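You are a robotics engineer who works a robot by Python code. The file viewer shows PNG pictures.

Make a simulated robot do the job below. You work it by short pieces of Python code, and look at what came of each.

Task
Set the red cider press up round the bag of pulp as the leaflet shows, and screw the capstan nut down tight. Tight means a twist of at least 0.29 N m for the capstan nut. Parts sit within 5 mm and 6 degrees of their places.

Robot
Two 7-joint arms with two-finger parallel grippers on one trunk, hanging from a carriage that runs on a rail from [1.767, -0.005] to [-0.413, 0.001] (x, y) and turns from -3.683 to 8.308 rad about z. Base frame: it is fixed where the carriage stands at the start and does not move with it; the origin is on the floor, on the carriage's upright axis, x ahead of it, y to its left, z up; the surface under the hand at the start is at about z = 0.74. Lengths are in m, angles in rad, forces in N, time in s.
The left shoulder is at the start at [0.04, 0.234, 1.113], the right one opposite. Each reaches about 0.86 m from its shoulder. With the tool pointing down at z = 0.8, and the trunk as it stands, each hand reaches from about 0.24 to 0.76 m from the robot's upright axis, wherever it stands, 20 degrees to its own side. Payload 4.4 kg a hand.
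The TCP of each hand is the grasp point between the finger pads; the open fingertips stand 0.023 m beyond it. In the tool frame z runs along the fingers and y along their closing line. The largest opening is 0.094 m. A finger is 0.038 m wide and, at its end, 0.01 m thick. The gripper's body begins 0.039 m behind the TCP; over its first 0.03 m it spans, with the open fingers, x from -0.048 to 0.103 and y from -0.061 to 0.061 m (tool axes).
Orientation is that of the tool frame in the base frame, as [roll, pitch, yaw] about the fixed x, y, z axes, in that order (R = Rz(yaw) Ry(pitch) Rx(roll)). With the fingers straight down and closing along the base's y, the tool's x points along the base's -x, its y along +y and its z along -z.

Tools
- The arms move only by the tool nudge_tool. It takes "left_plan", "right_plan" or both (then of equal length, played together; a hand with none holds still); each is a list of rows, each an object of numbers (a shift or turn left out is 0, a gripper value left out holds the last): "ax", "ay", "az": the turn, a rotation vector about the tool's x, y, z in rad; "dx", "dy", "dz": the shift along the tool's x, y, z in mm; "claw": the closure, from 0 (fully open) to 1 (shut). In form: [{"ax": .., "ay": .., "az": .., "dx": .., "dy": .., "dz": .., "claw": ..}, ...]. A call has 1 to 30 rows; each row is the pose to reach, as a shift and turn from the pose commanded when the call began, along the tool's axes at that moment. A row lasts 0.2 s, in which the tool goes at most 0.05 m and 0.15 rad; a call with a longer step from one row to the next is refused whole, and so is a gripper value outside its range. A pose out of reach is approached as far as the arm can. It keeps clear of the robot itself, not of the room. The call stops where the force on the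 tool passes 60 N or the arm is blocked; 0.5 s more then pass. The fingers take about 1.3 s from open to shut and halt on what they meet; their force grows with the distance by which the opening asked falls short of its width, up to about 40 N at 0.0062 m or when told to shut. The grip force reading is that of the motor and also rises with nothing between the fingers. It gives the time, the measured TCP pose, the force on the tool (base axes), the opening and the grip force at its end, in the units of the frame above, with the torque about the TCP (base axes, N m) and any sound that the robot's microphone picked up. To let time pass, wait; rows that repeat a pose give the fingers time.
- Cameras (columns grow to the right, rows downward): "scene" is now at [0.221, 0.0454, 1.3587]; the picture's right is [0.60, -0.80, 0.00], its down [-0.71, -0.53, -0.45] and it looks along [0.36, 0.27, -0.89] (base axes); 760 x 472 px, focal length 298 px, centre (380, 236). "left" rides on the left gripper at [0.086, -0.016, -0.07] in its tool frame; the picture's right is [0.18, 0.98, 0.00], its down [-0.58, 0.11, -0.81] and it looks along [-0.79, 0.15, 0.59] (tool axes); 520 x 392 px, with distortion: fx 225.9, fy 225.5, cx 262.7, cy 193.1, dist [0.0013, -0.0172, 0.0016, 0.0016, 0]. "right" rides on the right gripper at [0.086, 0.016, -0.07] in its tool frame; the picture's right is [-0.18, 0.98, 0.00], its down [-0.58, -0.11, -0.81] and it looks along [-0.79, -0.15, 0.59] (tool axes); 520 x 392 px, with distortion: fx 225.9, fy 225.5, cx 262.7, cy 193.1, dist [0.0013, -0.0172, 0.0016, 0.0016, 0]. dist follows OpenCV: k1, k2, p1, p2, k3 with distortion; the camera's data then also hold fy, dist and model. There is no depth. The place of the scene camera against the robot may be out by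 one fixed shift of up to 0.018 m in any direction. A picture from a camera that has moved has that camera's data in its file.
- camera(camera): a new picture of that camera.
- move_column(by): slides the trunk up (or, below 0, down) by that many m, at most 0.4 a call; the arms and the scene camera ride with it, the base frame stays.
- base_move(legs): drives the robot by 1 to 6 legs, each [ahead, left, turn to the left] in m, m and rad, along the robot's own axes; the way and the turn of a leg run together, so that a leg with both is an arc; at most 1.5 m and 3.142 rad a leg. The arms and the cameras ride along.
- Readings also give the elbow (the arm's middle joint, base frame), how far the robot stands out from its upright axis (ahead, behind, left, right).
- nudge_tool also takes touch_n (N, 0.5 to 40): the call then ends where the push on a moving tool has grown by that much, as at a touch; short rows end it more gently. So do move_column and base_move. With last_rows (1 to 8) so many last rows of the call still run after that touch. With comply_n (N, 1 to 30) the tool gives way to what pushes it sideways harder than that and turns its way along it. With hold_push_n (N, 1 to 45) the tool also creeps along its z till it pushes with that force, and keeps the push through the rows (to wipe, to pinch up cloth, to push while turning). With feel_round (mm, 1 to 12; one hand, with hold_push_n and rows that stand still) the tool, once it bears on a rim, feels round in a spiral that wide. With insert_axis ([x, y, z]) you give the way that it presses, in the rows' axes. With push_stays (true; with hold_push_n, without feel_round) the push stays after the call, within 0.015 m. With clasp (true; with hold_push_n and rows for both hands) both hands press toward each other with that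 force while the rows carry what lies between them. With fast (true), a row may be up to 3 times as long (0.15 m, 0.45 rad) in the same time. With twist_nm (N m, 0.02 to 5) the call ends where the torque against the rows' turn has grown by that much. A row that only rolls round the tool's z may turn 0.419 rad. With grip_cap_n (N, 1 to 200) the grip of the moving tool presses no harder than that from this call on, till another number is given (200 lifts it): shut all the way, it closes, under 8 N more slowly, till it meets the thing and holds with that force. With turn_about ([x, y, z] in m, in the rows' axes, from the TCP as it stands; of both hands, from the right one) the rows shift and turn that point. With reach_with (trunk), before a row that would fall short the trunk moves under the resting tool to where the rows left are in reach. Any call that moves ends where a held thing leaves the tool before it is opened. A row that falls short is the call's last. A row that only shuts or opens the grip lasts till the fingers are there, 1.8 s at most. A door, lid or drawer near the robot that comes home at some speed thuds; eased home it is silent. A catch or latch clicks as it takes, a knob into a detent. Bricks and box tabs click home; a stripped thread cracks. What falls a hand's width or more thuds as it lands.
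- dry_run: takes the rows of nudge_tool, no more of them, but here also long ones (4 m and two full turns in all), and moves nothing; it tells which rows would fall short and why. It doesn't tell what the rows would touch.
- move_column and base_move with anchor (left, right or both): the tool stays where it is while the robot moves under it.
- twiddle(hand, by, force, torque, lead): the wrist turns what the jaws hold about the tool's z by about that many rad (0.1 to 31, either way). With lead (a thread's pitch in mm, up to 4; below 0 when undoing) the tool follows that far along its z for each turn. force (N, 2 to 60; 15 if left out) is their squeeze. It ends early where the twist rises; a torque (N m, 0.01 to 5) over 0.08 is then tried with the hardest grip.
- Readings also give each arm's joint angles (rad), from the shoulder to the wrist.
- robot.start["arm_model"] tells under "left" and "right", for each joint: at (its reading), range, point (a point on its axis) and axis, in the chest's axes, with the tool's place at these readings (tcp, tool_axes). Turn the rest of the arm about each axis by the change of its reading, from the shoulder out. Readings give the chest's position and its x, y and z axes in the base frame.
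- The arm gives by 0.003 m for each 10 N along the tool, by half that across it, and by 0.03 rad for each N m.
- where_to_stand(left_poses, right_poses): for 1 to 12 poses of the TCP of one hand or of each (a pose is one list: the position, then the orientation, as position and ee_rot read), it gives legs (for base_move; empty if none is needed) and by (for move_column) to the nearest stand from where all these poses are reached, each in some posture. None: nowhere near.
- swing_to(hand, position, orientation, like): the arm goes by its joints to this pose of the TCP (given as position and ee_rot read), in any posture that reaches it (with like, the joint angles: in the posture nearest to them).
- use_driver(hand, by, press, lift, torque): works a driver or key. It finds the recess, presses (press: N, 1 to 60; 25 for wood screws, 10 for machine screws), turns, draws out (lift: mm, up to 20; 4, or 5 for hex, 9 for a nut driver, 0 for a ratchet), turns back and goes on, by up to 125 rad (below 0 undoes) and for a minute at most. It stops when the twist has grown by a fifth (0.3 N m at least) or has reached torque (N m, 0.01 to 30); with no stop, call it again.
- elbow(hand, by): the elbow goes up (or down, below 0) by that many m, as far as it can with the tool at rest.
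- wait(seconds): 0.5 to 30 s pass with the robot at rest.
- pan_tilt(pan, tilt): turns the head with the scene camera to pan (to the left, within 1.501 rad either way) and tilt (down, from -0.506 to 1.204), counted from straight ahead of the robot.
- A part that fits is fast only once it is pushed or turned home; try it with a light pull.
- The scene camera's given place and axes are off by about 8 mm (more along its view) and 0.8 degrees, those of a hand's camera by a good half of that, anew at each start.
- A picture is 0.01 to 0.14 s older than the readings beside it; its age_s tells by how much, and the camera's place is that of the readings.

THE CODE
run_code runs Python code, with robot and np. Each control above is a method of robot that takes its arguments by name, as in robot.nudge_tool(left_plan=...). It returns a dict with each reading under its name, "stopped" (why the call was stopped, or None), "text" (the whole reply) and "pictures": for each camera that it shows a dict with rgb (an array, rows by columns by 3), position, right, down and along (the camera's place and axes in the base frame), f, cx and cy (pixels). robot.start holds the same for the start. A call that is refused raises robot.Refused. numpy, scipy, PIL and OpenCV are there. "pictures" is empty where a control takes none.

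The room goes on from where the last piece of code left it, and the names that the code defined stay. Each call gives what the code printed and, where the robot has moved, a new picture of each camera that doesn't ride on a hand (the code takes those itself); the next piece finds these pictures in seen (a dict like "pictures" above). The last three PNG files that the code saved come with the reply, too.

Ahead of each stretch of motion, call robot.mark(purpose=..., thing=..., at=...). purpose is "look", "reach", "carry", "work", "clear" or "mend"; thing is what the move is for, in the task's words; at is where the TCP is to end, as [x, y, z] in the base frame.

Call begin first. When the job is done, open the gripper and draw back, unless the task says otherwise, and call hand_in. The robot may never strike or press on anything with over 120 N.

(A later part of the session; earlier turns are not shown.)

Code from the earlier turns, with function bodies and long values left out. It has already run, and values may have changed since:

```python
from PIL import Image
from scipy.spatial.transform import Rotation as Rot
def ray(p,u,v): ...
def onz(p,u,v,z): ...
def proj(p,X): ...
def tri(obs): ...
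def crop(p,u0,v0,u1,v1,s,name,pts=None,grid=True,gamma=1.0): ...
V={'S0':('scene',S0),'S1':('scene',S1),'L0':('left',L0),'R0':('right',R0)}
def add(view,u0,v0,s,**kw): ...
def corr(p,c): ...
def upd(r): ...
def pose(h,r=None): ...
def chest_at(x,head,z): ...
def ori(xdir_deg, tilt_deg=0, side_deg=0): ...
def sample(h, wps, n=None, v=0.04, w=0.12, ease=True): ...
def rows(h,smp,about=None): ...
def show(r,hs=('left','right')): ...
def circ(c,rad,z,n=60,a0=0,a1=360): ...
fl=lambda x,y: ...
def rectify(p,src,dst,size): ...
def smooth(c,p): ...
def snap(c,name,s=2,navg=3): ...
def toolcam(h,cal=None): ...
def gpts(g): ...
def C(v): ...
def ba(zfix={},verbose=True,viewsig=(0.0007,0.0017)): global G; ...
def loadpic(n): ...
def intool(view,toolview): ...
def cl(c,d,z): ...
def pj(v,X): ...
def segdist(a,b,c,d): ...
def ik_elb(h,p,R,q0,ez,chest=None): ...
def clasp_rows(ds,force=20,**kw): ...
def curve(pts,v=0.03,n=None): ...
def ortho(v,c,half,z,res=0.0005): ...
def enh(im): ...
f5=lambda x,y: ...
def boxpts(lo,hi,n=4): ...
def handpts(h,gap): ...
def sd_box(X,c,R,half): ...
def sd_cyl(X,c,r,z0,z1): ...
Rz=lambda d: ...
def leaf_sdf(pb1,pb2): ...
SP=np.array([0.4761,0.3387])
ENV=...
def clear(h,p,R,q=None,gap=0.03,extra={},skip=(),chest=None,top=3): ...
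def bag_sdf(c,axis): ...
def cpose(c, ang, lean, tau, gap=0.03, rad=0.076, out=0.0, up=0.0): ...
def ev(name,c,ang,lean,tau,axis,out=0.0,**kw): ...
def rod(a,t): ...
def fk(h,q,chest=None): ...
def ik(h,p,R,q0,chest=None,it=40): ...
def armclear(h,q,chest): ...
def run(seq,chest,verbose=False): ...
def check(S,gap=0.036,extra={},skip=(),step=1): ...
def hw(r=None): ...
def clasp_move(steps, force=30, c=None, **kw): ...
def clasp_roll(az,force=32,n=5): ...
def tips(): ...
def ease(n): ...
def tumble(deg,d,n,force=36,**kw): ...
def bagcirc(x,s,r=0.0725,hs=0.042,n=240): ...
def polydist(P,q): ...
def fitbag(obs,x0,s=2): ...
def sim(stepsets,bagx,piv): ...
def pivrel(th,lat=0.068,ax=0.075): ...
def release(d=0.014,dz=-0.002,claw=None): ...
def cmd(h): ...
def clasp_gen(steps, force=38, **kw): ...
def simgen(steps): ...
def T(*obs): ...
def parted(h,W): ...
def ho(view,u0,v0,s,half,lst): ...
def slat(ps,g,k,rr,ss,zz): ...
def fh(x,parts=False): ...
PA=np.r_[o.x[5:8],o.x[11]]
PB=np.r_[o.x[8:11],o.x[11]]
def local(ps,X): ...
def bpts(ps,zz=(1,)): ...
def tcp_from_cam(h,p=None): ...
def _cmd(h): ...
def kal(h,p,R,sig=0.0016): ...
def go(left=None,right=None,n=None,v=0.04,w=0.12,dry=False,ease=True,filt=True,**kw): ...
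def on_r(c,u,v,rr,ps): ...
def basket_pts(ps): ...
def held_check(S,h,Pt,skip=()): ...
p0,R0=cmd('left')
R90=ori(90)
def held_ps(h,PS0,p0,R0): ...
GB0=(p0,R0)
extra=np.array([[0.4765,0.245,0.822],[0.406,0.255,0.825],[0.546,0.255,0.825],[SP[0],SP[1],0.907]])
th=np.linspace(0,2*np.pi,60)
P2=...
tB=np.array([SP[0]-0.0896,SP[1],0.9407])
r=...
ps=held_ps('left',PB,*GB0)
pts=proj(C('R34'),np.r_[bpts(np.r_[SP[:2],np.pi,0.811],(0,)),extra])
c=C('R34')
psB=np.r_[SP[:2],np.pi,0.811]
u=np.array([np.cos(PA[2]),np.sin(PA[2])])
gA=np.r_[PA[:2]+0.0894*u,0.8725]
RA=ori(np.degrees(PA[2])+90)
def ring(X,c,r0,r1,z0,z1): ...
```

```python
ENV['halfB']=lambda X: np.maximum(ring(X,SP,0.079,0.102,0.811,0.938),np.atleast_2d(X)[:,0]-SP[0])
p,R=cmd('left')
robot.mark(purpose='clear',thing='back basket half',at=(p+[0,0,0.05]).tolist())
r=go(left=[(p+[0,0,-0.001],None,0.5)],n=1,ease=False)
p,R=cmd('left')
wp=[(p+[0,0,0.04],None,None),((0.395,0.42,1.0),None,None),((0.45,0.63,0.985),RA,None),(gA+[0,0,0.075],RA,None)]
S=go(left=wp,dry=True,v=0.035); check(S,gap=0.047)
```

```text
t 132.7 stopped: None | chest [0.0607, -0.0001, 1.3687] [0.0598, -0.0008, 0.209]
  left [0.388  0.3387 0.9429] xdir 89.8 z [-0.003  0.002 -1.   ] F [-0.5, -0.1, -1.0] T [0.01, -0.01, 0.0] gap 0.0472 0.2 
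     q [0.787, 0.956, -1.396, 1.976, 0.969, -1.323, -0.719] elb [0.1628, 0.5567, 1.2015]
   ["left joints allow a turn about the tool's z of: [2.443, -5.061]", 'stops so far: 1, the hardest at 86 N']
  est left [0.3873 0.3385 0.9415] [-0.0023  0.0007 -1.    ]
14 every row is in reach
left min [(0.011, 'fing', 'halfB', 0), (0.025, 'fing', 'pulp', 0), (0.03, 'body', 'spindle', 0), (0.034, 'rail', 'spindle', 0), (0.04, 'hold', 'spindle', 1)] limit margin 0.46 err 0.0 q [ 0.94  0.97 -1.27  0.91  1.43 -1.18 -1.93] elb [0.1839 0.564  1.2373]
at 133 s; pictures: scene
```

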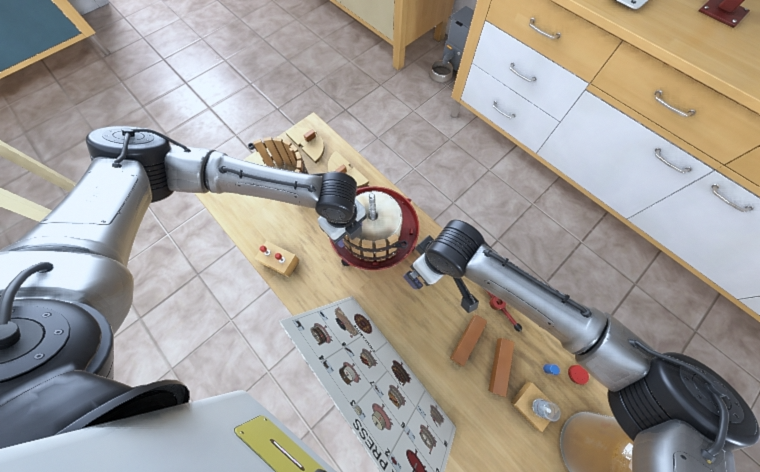

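```python
wp=[(p+[0,0,0.04],None,None),((0.395,0.42,1.0),None,None),((0.45,0.63,0.98),RA,None),(gA+[0,0,0.055],RA,None)]
robot.mark(purpose='reach',thing='front basket half',at=gA.tolist())
r=go(left=wp,v=0.035)
snap('left','L35'); snap('right','R35'); snap('scene','S35')
crop(V['L35'][1],180,0,330,200,6,'a.png',pts=proj(C('L35'),bpts(PA,(0,1))))
snap('left','L35')
crop(V['R35'][1],230,85,360,235,8,'b.png',pts=proj(C('R35'),np.r_[bpts(psB,(0,1)),extra]),gamma=0.7)
```

```text
t 136.0 stopped: None | chest [0.0606, -0.0001, 1.3686] [0.0598, -0.0008, 0.209]
  left [0.4596 0.6791 0.9294] xdir 86.6 z [ 0.001 -0.003 -1.   ] F [0.4, -0.4, 0.3] T [-0.02, 0.01, -0.02] gap 0.0472 0.1 
     q [0.908, 0.946, -1.244, 0.871, 1.428, -1.155, -1.946] elb [0.1875, 0.5581, 1.2263]
   ["left joints allow a turn about the tool's z of: [1.047, -4.887]", 'stops so far: 1, the hardest at 86 N']
  est left [0.4596 0.6798 0.9282] [ 0.0013 -0.0012 -1.    ]
at 136 s; pictures: scene, a.png, L35.png, b.png
```

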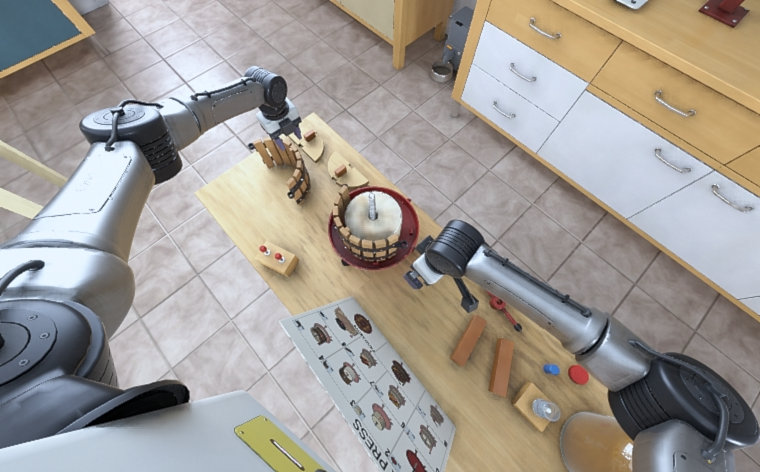

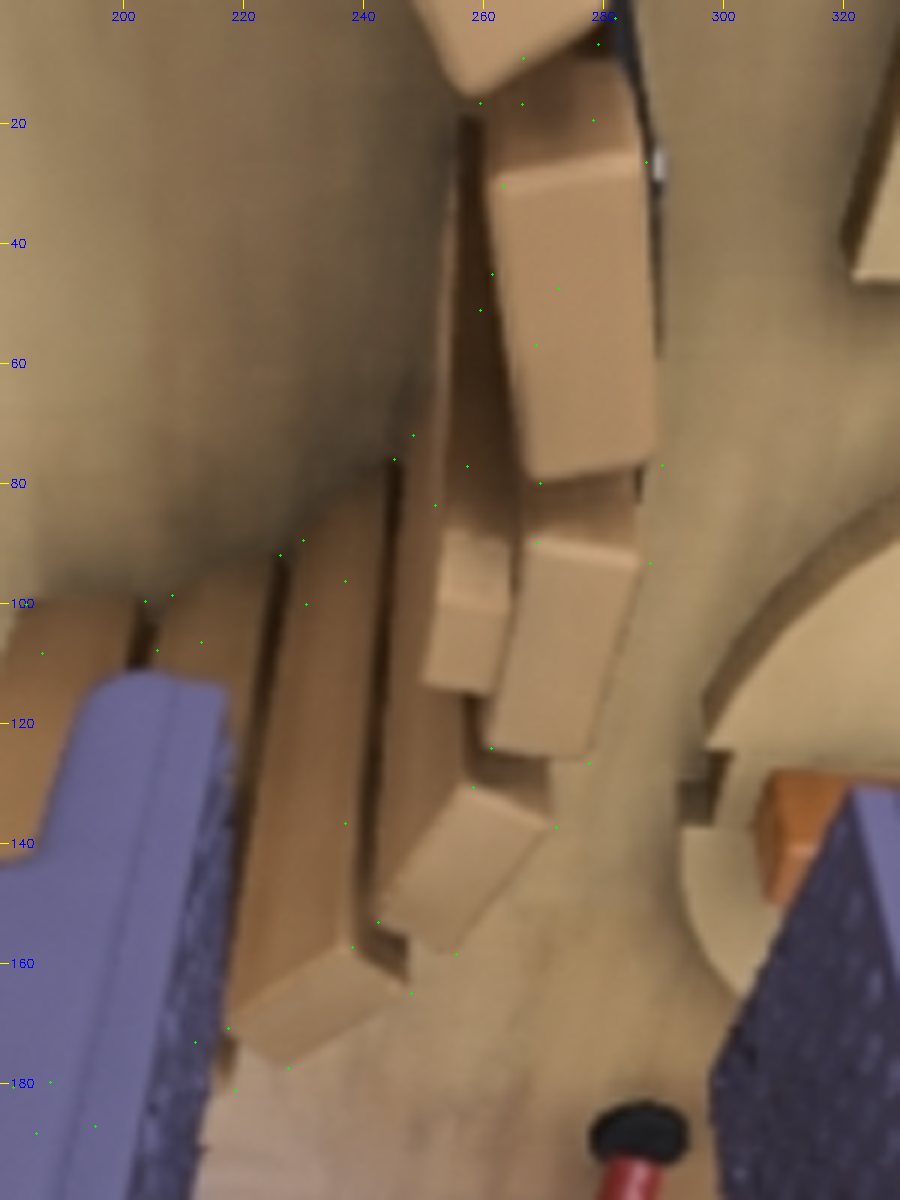

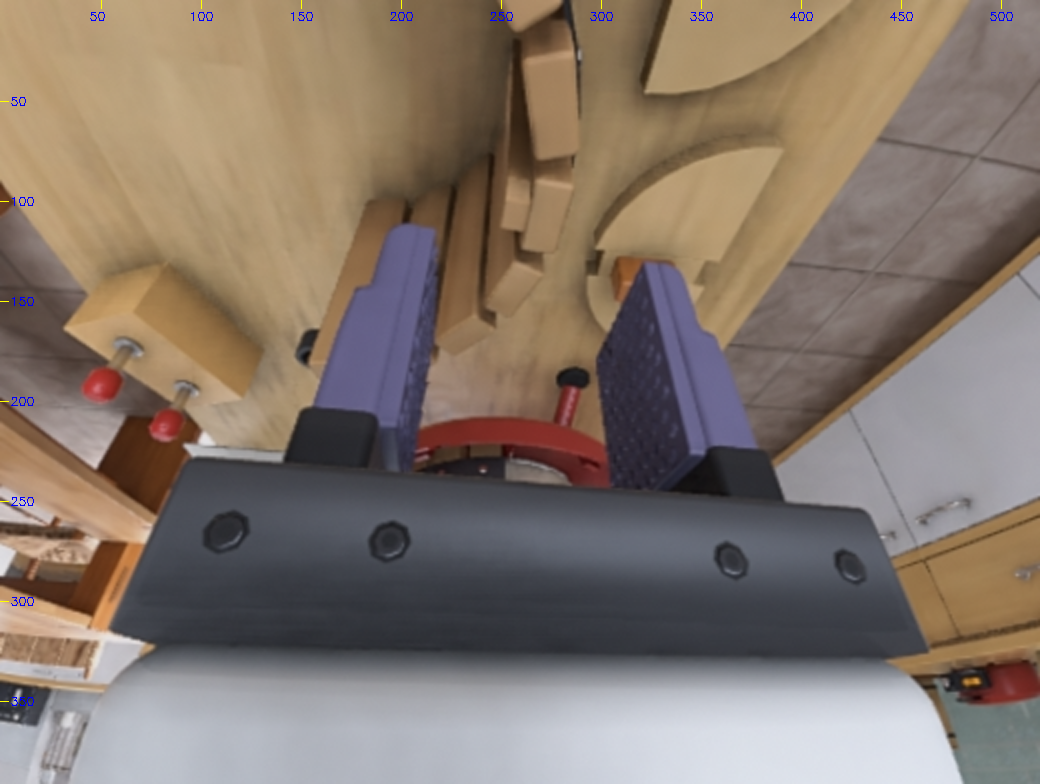

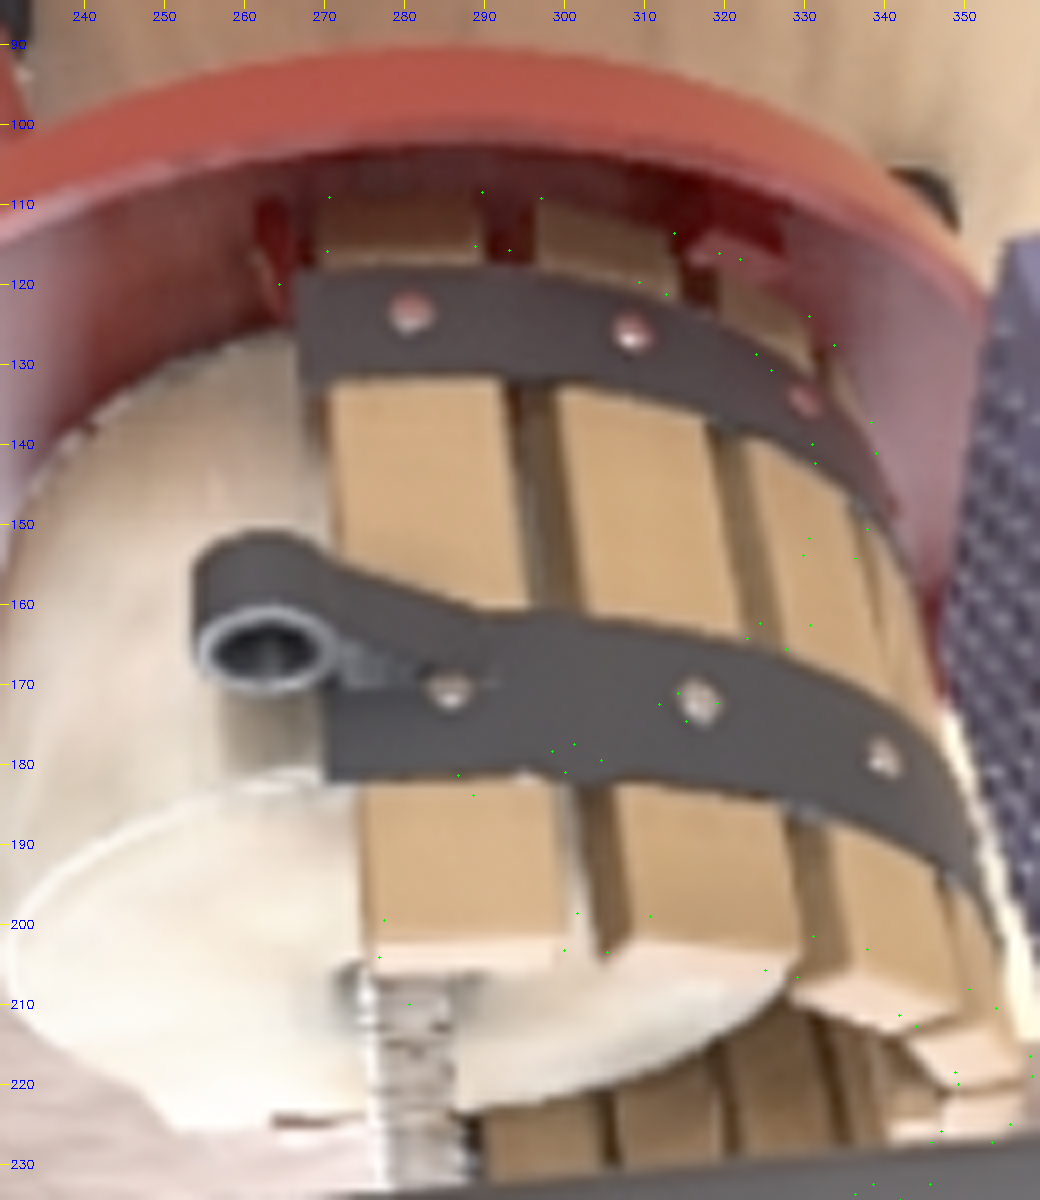

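```python
print(V['L35'][1]['tool2'][0], cmd('left')[0])
gA2=gA+[-0.0006,0,0]
robot.mark(purpose='reach',thing='front basket half',at=gA2.tolist())
r=go(left=[(gA2+[0,0,0.02],RA,None),(gA2,RA,0.6)],n=5)
r=go(left=[(cmd('left')[0],None,1.0)],n=1,ease=False)
snap('left','L36')
crop(V['L36'][1],170,20,330,240,5,'a.png',pts=proj(C('L36'),bpts(PA,(1,))),gamma=0.8)
```

```text
[0.4588 0.6798 0.9284] [0.4596 0.6798 0.9282]
t 137.4 stopped: None | chest [0.0607, -0.0001, 1.3686] [0.0598, -0.0008, 0.209]
  left [0.4614 0.6798 0.8731] xdir 86.6 z [ 0.004 -0.001 -1.   ] F [-0.2, 0.5, -0.1] T [0.03, 0.01, -0.03] gap 0.0372 0.0 
     q [0.866, 0.791, -1.216, 0.585, 1.445, -1.077, -2.1] elb [0.2211, 0.5245, 1.1904]
   ["left joints allow a turn about the tool's z of: [0.873, -5.061]", 'stops so far: 1, the hardest at 86 N']
  est left [0.4611 0.6798 0.8725] [ 0.0025 -0.0004 -1.    ]
t 138.1 stopped: None | chest [0.0607, -0.0001, 1.3686] [0.0598, -0.0008, 0.209]
  left [0.4614 0.6797 0.8731] xdir 86.2 z [ 0.002 -0.001 -1.   ] F [-0.3, -0.6, 0.4] T [-0.02, -0.01, -0.01] gap 0.0201 39.9 
     q [0.866, 0.791, -1.216, 0.586, 1.443, -1.077, -2.103] elb [0.2208, 0.5245, 1.1924]
   ["left joints allow a turn about the tool's z of: [0.873, -5.061]", 'stops so far: 1, the hardest at 86 N']
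  est left [0.4611 0.6798 0.8723] [ 0.0026 -0.0009 -1.    ]
at 138 s; pictures: scene, L36.png, a.png
```

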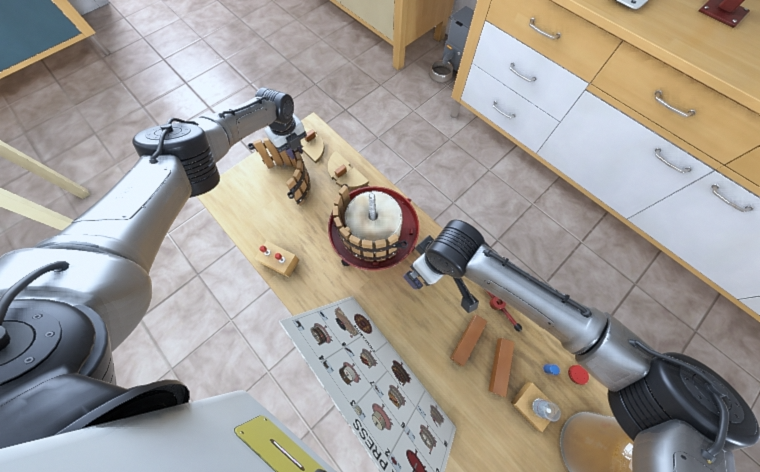

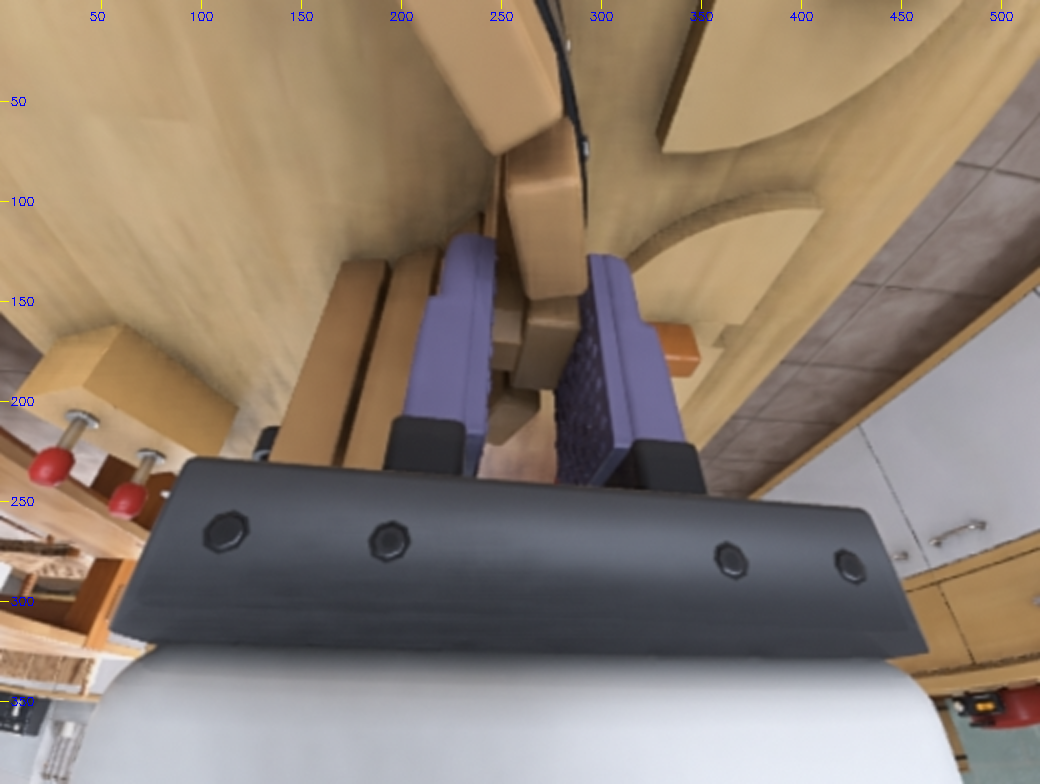

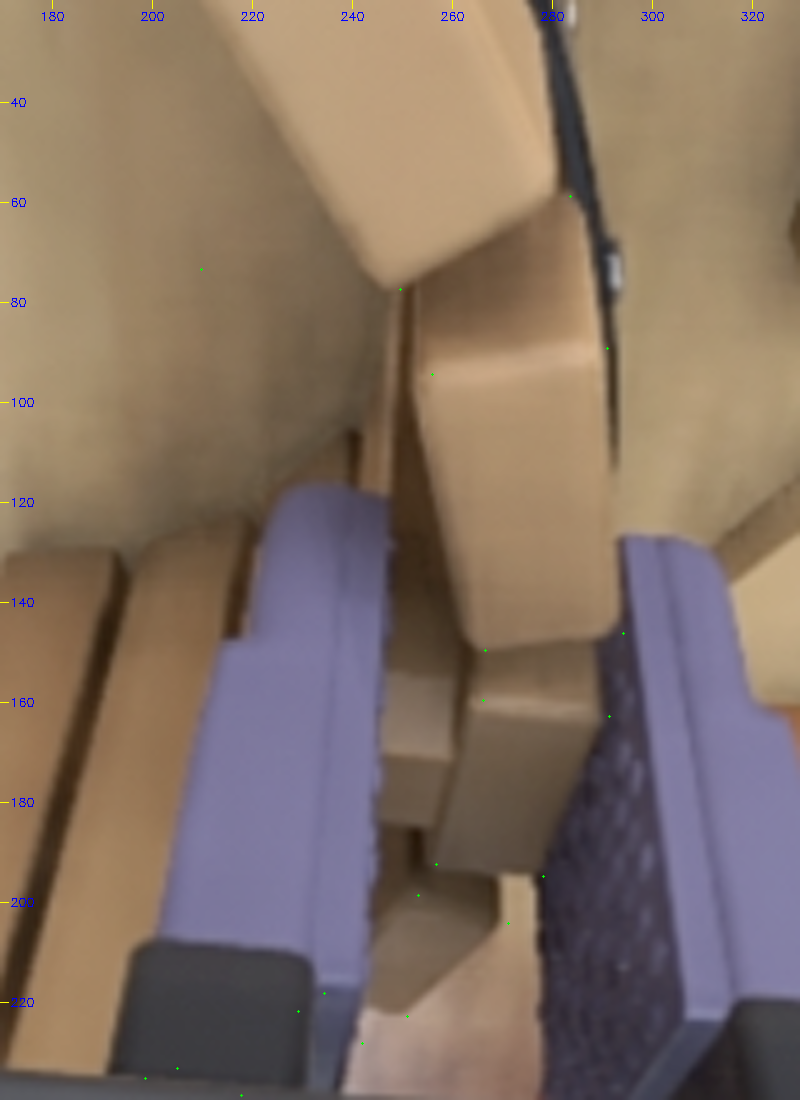

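```python
p0,R0=cmd('left'); GA0=(p0,R0); PA2=PA+[-0.0006,0,0,0]
HA=R0.inv().apply(basket_pts(PA2)-p0)
D=Rot.from_euler('z',-PA2[2]); RAf=D*R0
offA=D.apply(p0-np.r_[PA2[:2],PA2[3]]); print(offA, RAf.apply([1,0,0]))
hovA=np.r_[SP[:2],0.811]+offA+[0.012,0,0.04]
wp=[(p0+[0.003,0,0.045],None,None),((0.54,0.615,1.04),None,None),((0.61,0.49,1.065),RAf,None),((0.612,0.38,1.06),RAf,None),((0.595,0.340,1.03),RAf,None),(hovA,RAf,None)]
S=go(left=wp,dry=True,v=0.028)
check(S,gap=0.02,skip=('halfA',)); held_check(S,'left',HA,skip=('halfA',))
S2={'left':sample('left',wp,120)}; held_check(S2,'left',HA,skip=('halfA','table'))
```

```text
[ 0.0895 -0.0002  0.13  ] [-0.0008  1.     -0.0007]
23 every row is in reach
left min [(0.049, 'rail', 'spindle', 22), (0.051, 'fing', 'pulp', 22), (0.055, 'body', 'spindle', 22), (0.066, 'hold', 'spindle', 22), (0.082, 'fing', 'spindle', 20)] limit margin 0.49 err 0.0 q [ 1.03  0.61 -1.34  1.38  1.16 -1.4  -1.02] elb [0.2899 0.4805 1.2086]
[('halfB', (0.0043, 22)), ('pulp', (0.0129, 22)), ('table', (0.013, 0)), ('tray', (0.02, 22)), ('spindle', (0.035, 14)), ('leg', (0.041, 22))]
[('halfB', (0.0043, 119)), ('pulp', (0.0129, 119)), ('tray', (0.02, 119)), ('spindle', (0.0337, 81)), ('leg', (0.041, 119)), ('pins', (0.1246, 0))]
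at 138 s; pictures: scene
```

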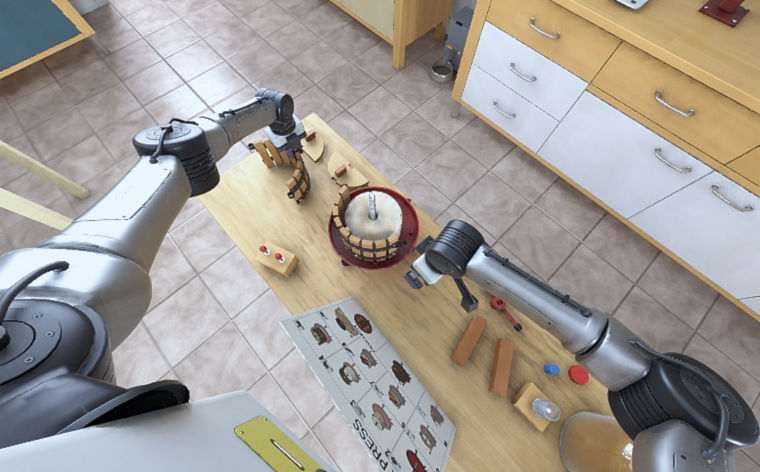

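```python
tA=np.r_[SP[:2],0.811]+offA
robot.mark(purpose='carry',thing='front basket half',at=tA.tolist())
r=go(left=wp,v=0.028)
snap('left','L37'); snap('right','R37'); snap('scene','S37')
ps=held_ps('left',PA2,*GA0); print(ps,np.degrees(ps[2]))
crop(V['R37'][1],190,85,320,235,8,'a.png',pts=proj(C('R37'),np.r_[bpts(ps,(0,)),extra]),gamma=0.7)
crop(V['L37'][1],0,0,300,330,3,'b.png',pts=proj(C('L37'),np.r_[bpts(ps,(1,)),bpts(psB,(1,)),P2[36:96]]))
```

```text
t 143.2 stopped: None | chest [0.0606, -0.0016, 1.367] [0.0598, -0.0008, 0.209]
  left [0.577  0.3362 0.9799] xdir 90.1 z [ 0.005 -0.002 -1.   ] F [0.2, -0.3, -4.7] T [0.0, -0.14, -0.02] gap 0.0201 39.7 
     q [1.045, 0.609, -1.353, 1.381, 1.168, -1.396, -1.016] elb [0.2894, 0.4815, 1.2107]
   ["left joints allow a turn about the tool's z of: [1.92, -5.061]", 'stops so far: 1, the hardest at 86 N']
  est left [0.5774 0.3371 0.9798] [ 0.0036 -0.0018 -1.    ]
[0.488  0.337  0.001  0.8497] 0.05560697648015477
at 143 s; pictures: scene, S37.png, a.png, b.png
```

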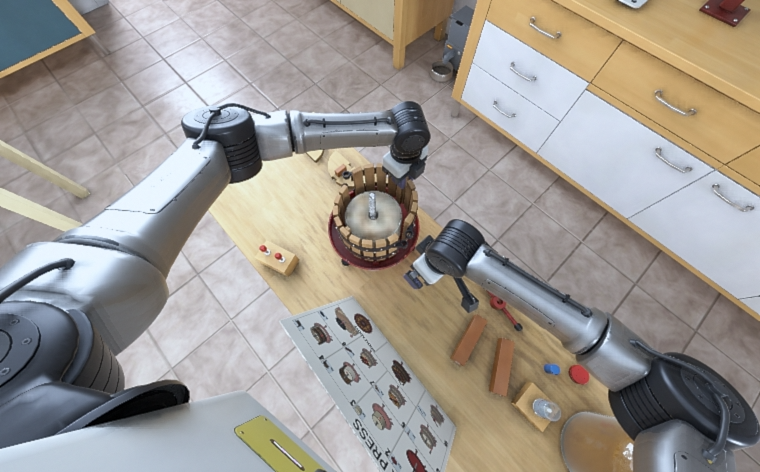

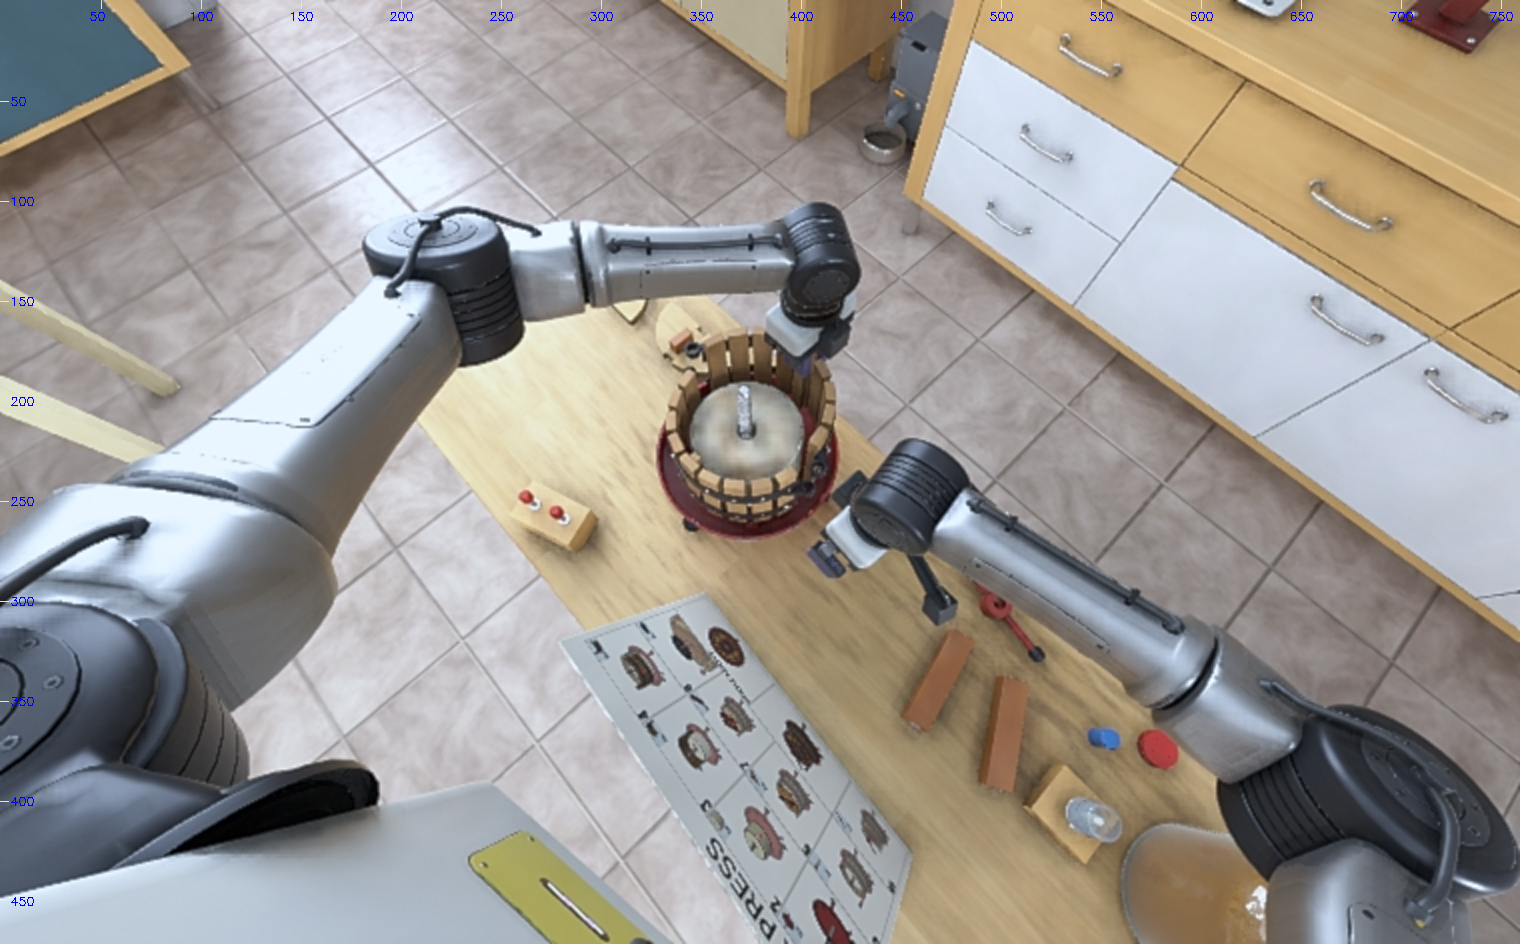

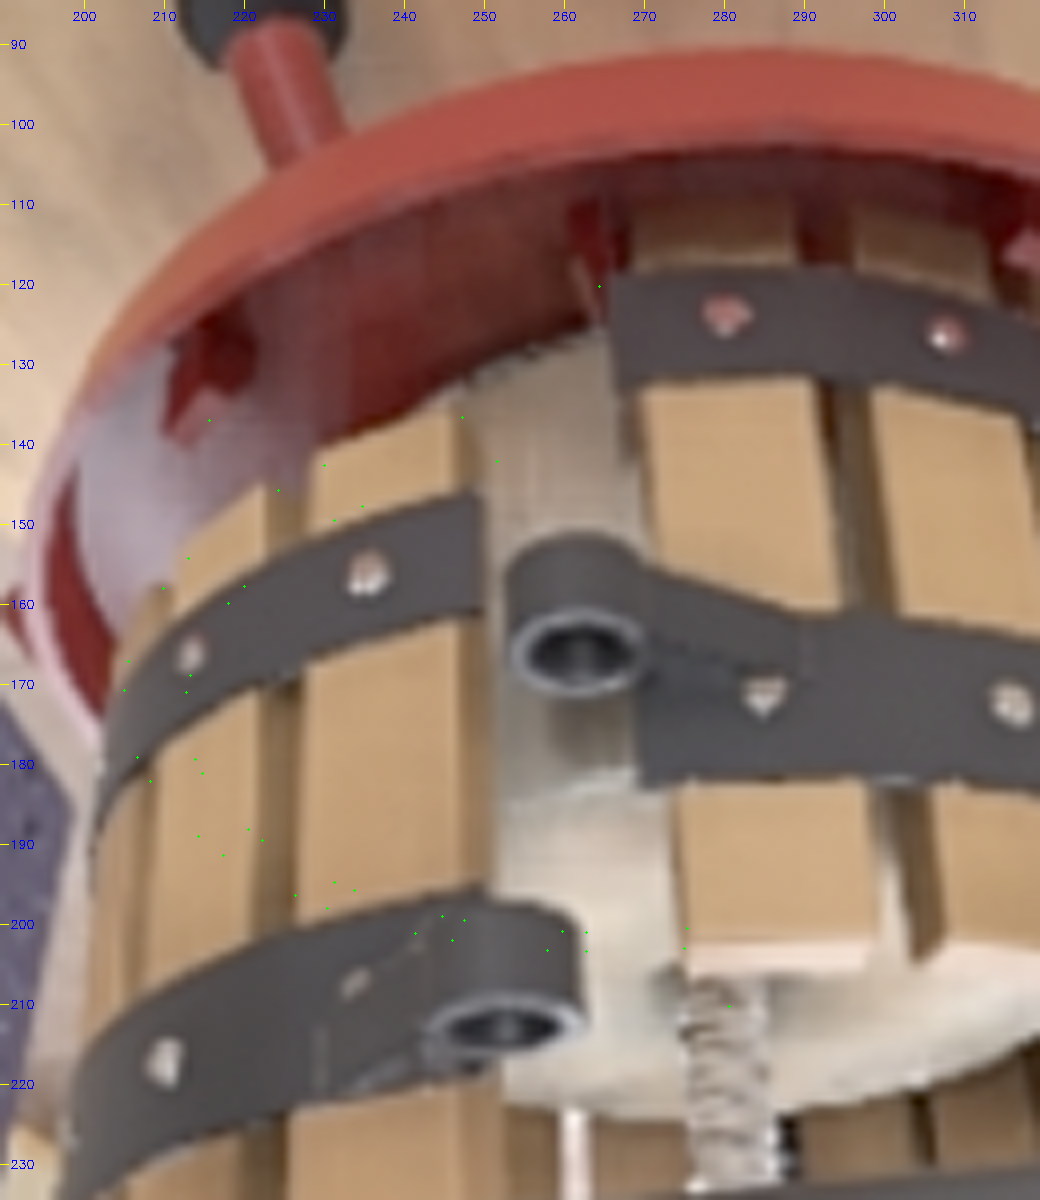

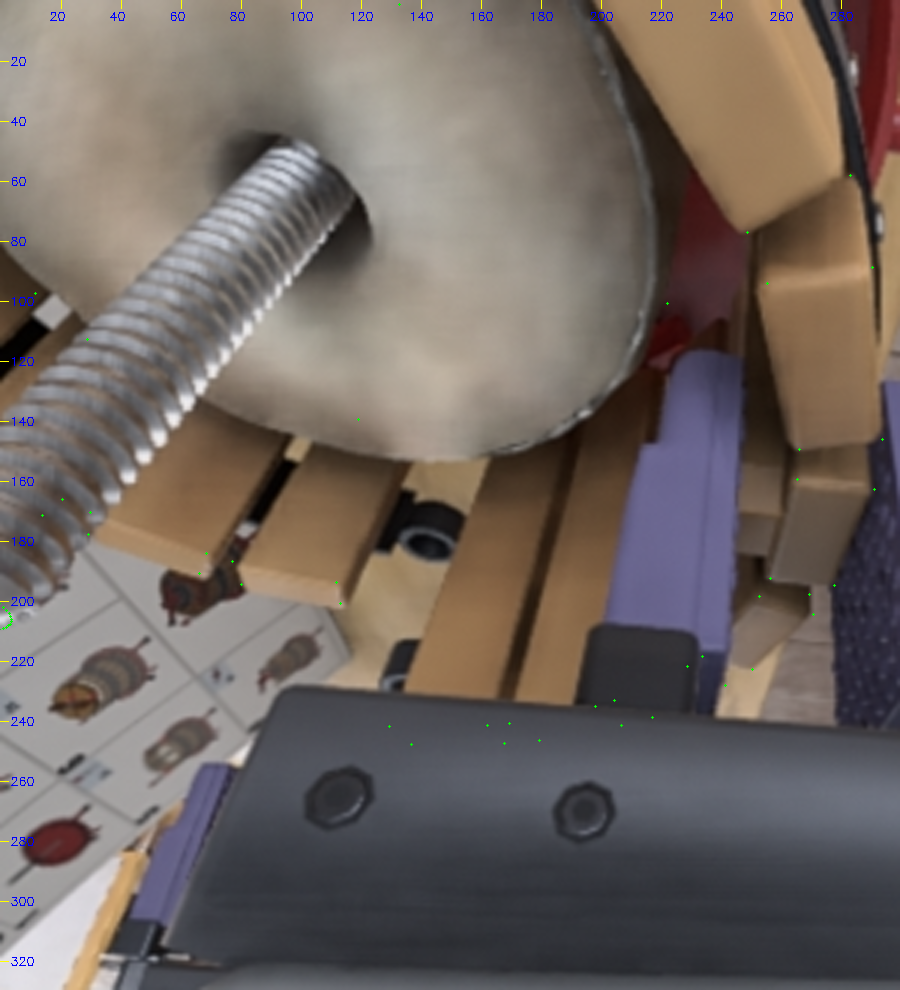

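```python
eB=T((('R37',190,85,8),577,650),(('L37',0,0,3),428,541))
c=C('R37')
for z in (0.955,0.957,0.959): print(z,onz(c,252.4,212.75,z))
print([onz(c,u,v,eB[2]) for u,v in ((253,165.7),(270.2,165.7),(256,165.7),(267.5,165.7))])
print(on_r(c,252.4,212.75,0.115,ps)[:1], on_r(c,246,135,0.0985,ps)[:1], on_r(C('R37'),268.7,109.7,0.0985,psB)[:1])
print(onz(c,246,135,ps[3]),onz(c,268.7,109.7,0.8115))
```

```text
[0.4784 0.2271 0.9024] [[0.7, 0.1], [0.9, 0.1]]
0.955 [0.4887 0.2223 0.955 ]
0.957 [0.4875 0.2175 0.957 ]
0.959 [0.4863 0.2128 0.959 ]
[array([0.4875, 0.2242, 0.9024]), array([0.4705, 0.229 , 0.9024]), array([0.4846, 0.225 , 0.9024]), array([0.4732, 0.2282, 0.9024])]
[array([ 0.0004, -0.1151,  0.1055])] [array([ 0.0109, -0.0979, -0.0037])] []
[0.4979 0.2352 0.8497] [0.4693 0.2392 0.8115]
at 143 s; pictures: none, as the robot has not moved
```

```python
tA2=tA+[0.0003,0.001,0]
r=go(left=[(tA2+[0.003,0,0.027],RAf,None),(tA2+[0,0,0.014],RAf,None),(tA2+[0,0,-0.003],RAf,None)],n=12,ease=False,touch_n=4.5)
snap('left','L38'); snap('right','R38'); snap('scene','S38')
ps=held_ps('left',PA2,*GA0); print(ps,np.degrees(ps[2]))
psA=np.r_[SP[:2],0,0.811]
crop(V['R38'][1],205,90,325,230,9,'a.png',pts=proj(C('R38'),np.r_[bpts(psA,(0,1)),bpts(psB,(0,1))]),gamma=0.7)
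crop(V['S38'][1],320,160,430,280,10,'b.png',pts=proj(C('S38'),np.r_[bpts(psA,(1,)),bpts(psB,(1,))]),gamma=0.8)
snap('left','L38')
```

```text
t 146.3 stopped: stopped in row 12 (left hand): the force on the tool changed by as much as was asked; the commanded pose now lies on the row's line, as far along as the tool got | chest [0.0599, 0.0005, 1.368] [0.0598, -0.0008, 0.209]
  left [0.5662 0.3398 0.9436] xdir 90.1 z [-0.003 -0.001 -1.   ] F [-1.1, -1.4, -4.6] T [-0.1, -0.04, 0.07] gap 0.0201 40.2 
     q [0.997, 0.604, -1.379, 1.342, 1.143, -1.332, -1.028] elb [0.2844, 0.4772, 1.1954]
   ["left joints allow a turn about the tool's z of: [1.92, -5.061]", 'stops so far: 1, the hardest at 86 N', "stopped in row 12 (left hand): the force on the tool changed by as much as was asked; the commanded pose now lies on the row's line, as far along as the tool got"]
  est left [0.5658 0.3407 0.9423] [-0.0029 -0.0005 -1.    ]
[0.4756 0.3409 0.0009 0.8128] 0.05099238683989678
at 146 s; pictures: scene, a.png, b.png, L38.png
```

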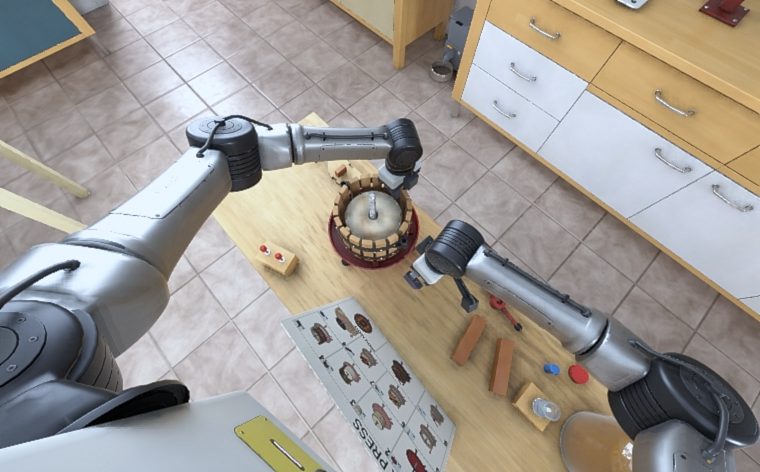

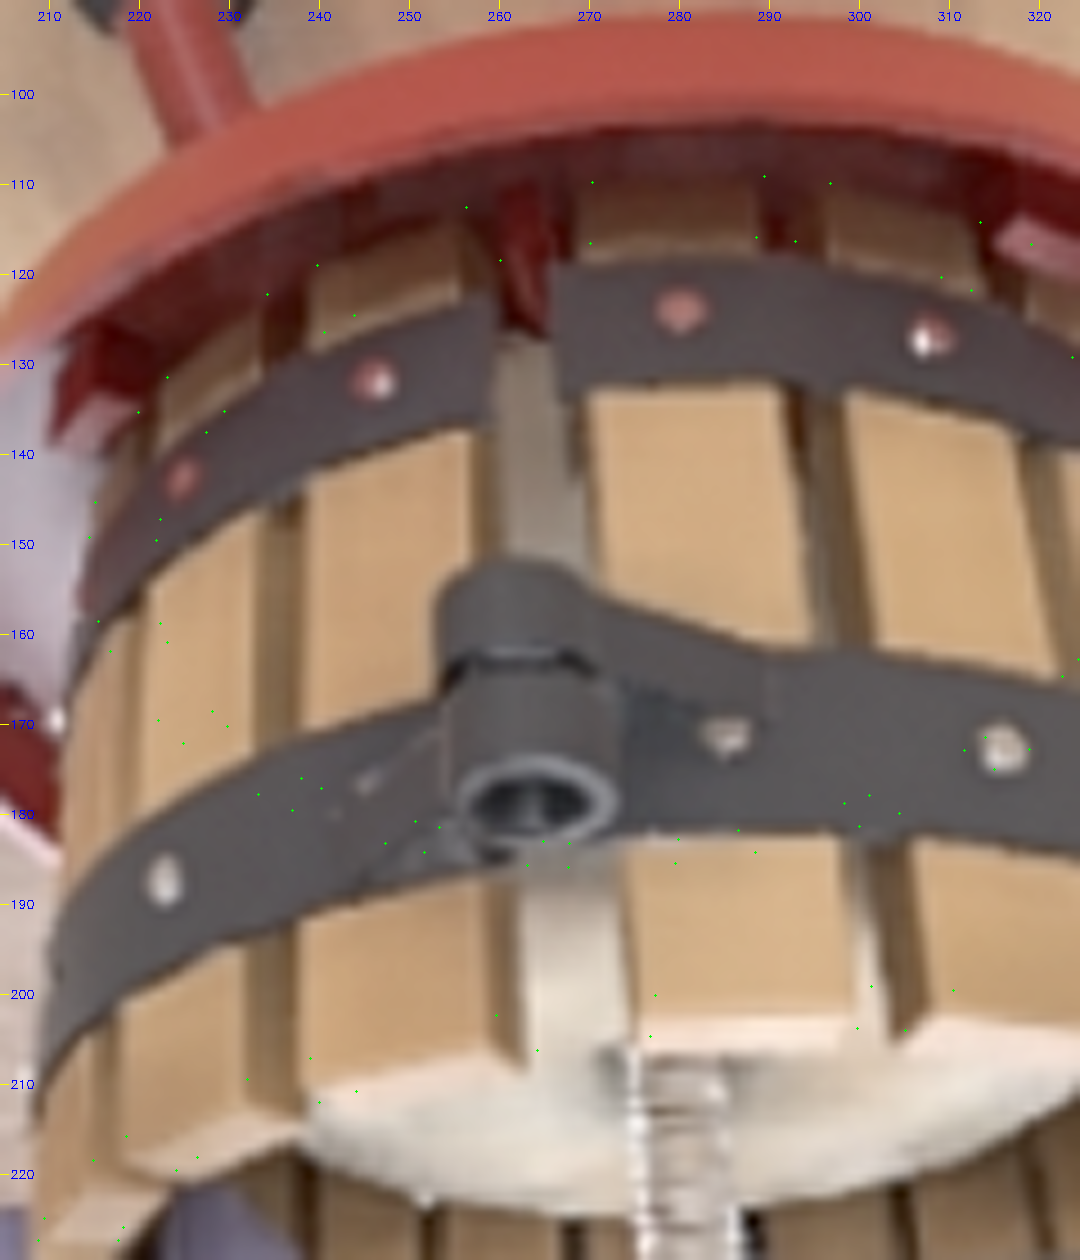

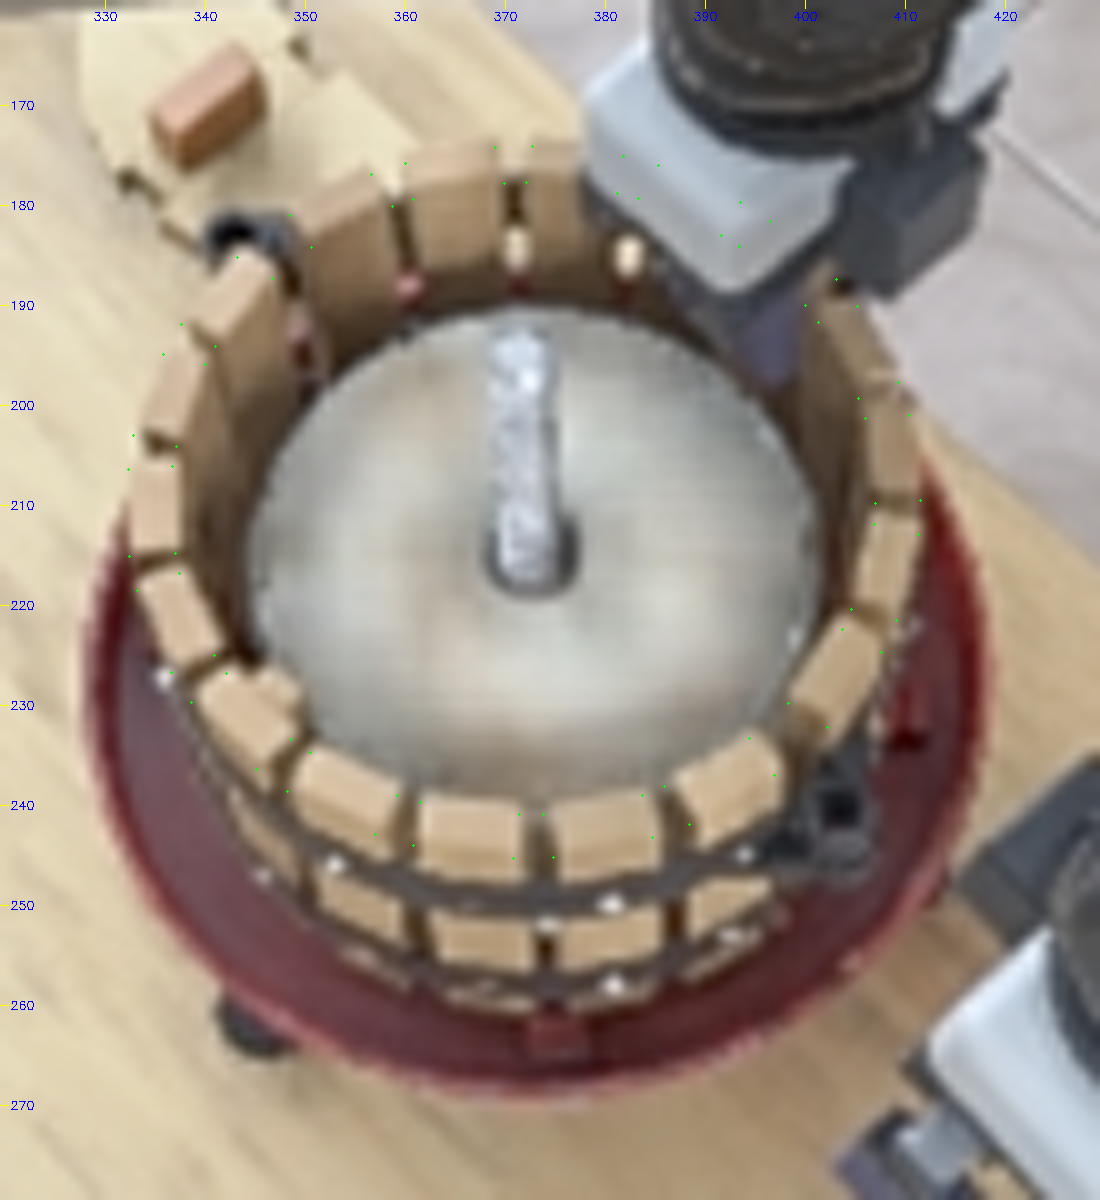

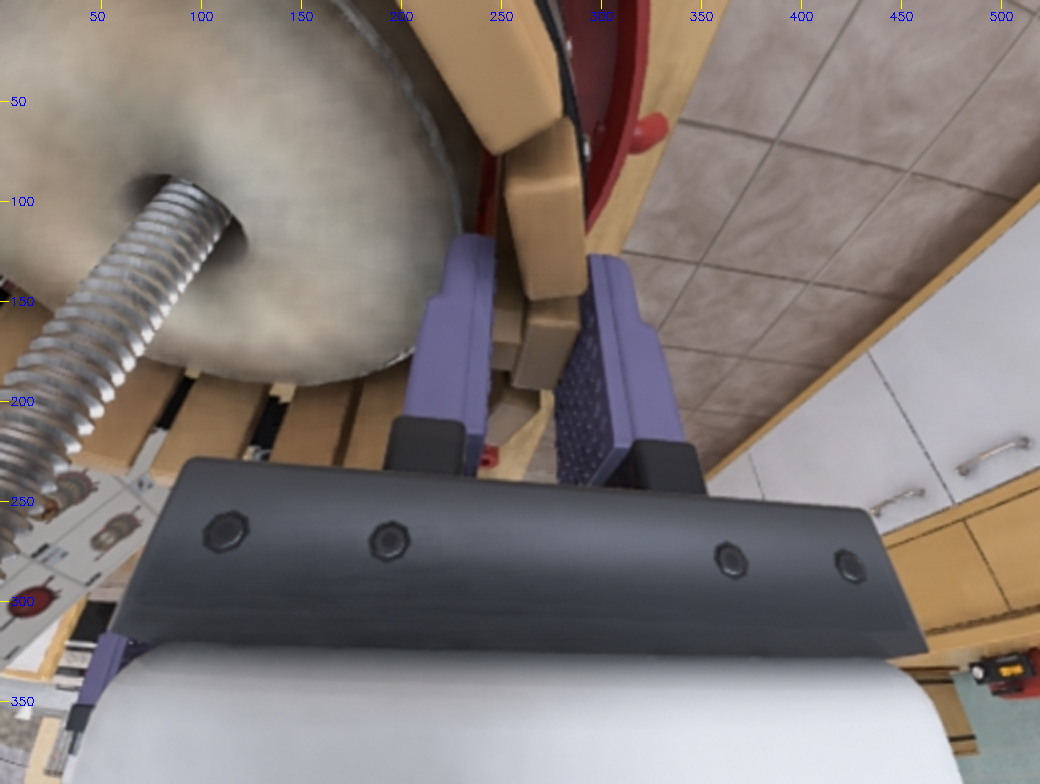

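```python
p,R=cmd('left')
robot.mark(purpose='clear',thing='front basket half',at=(p+[0,0,0.05]).tolist())
q=p+[0.0007,-0.0009,-0.0012]
r=go(left=[(q,RAf,None),(q,RAf,0.55)],n=2,ease=False)
snap('right','R39')
ENV['halfA']=lambda X: ring(X,SP,0.079,0.102,0.811,0.938); ENV.pop('halfB')
a=crop(V['L35'][1],20,120,140,230,8,'a.png',gamma=0.8)
b=crop(V['L36'][1],0,150,130,270,8,'b.png',gamma=0.8)
c1=crop(V['L30'][1],205,150,270,225,10,None); c2=crop(V['S37'][1],248,230,308,280,15,None)
Image.fromarray(np.hstack([c1,c2])).save('c.png')
```

```text
t 147.2 stopped: None | chest [0.0601, 0.0008, 1.368] [0.0598, -0.0008, 0.209]
  left [0.5674 0.3387 0.9422] xdir 89.9 z [ 0.004  0.001 -1.   ] F [-0.9, 0.2, 0.2] T [-0.03, 0.01, 0.0] gap 0.0425 0.1 
     q [0.995, 0.6, -1.379, 1.342, 1.138, -1.325, -1.028] elb [0.2841, 0.4766, 1.1958]
   ["left joints allow a turn about the tool's z of: [1.92, -5.061]", 'stops so far: 1, the hardest at 86 N']
  est left [0.5668 0.3394 0.9413] [ 0.003  -0.0002 -1.    ]
at 147 s; pictures: scene, a.png, b.png, c.png
```

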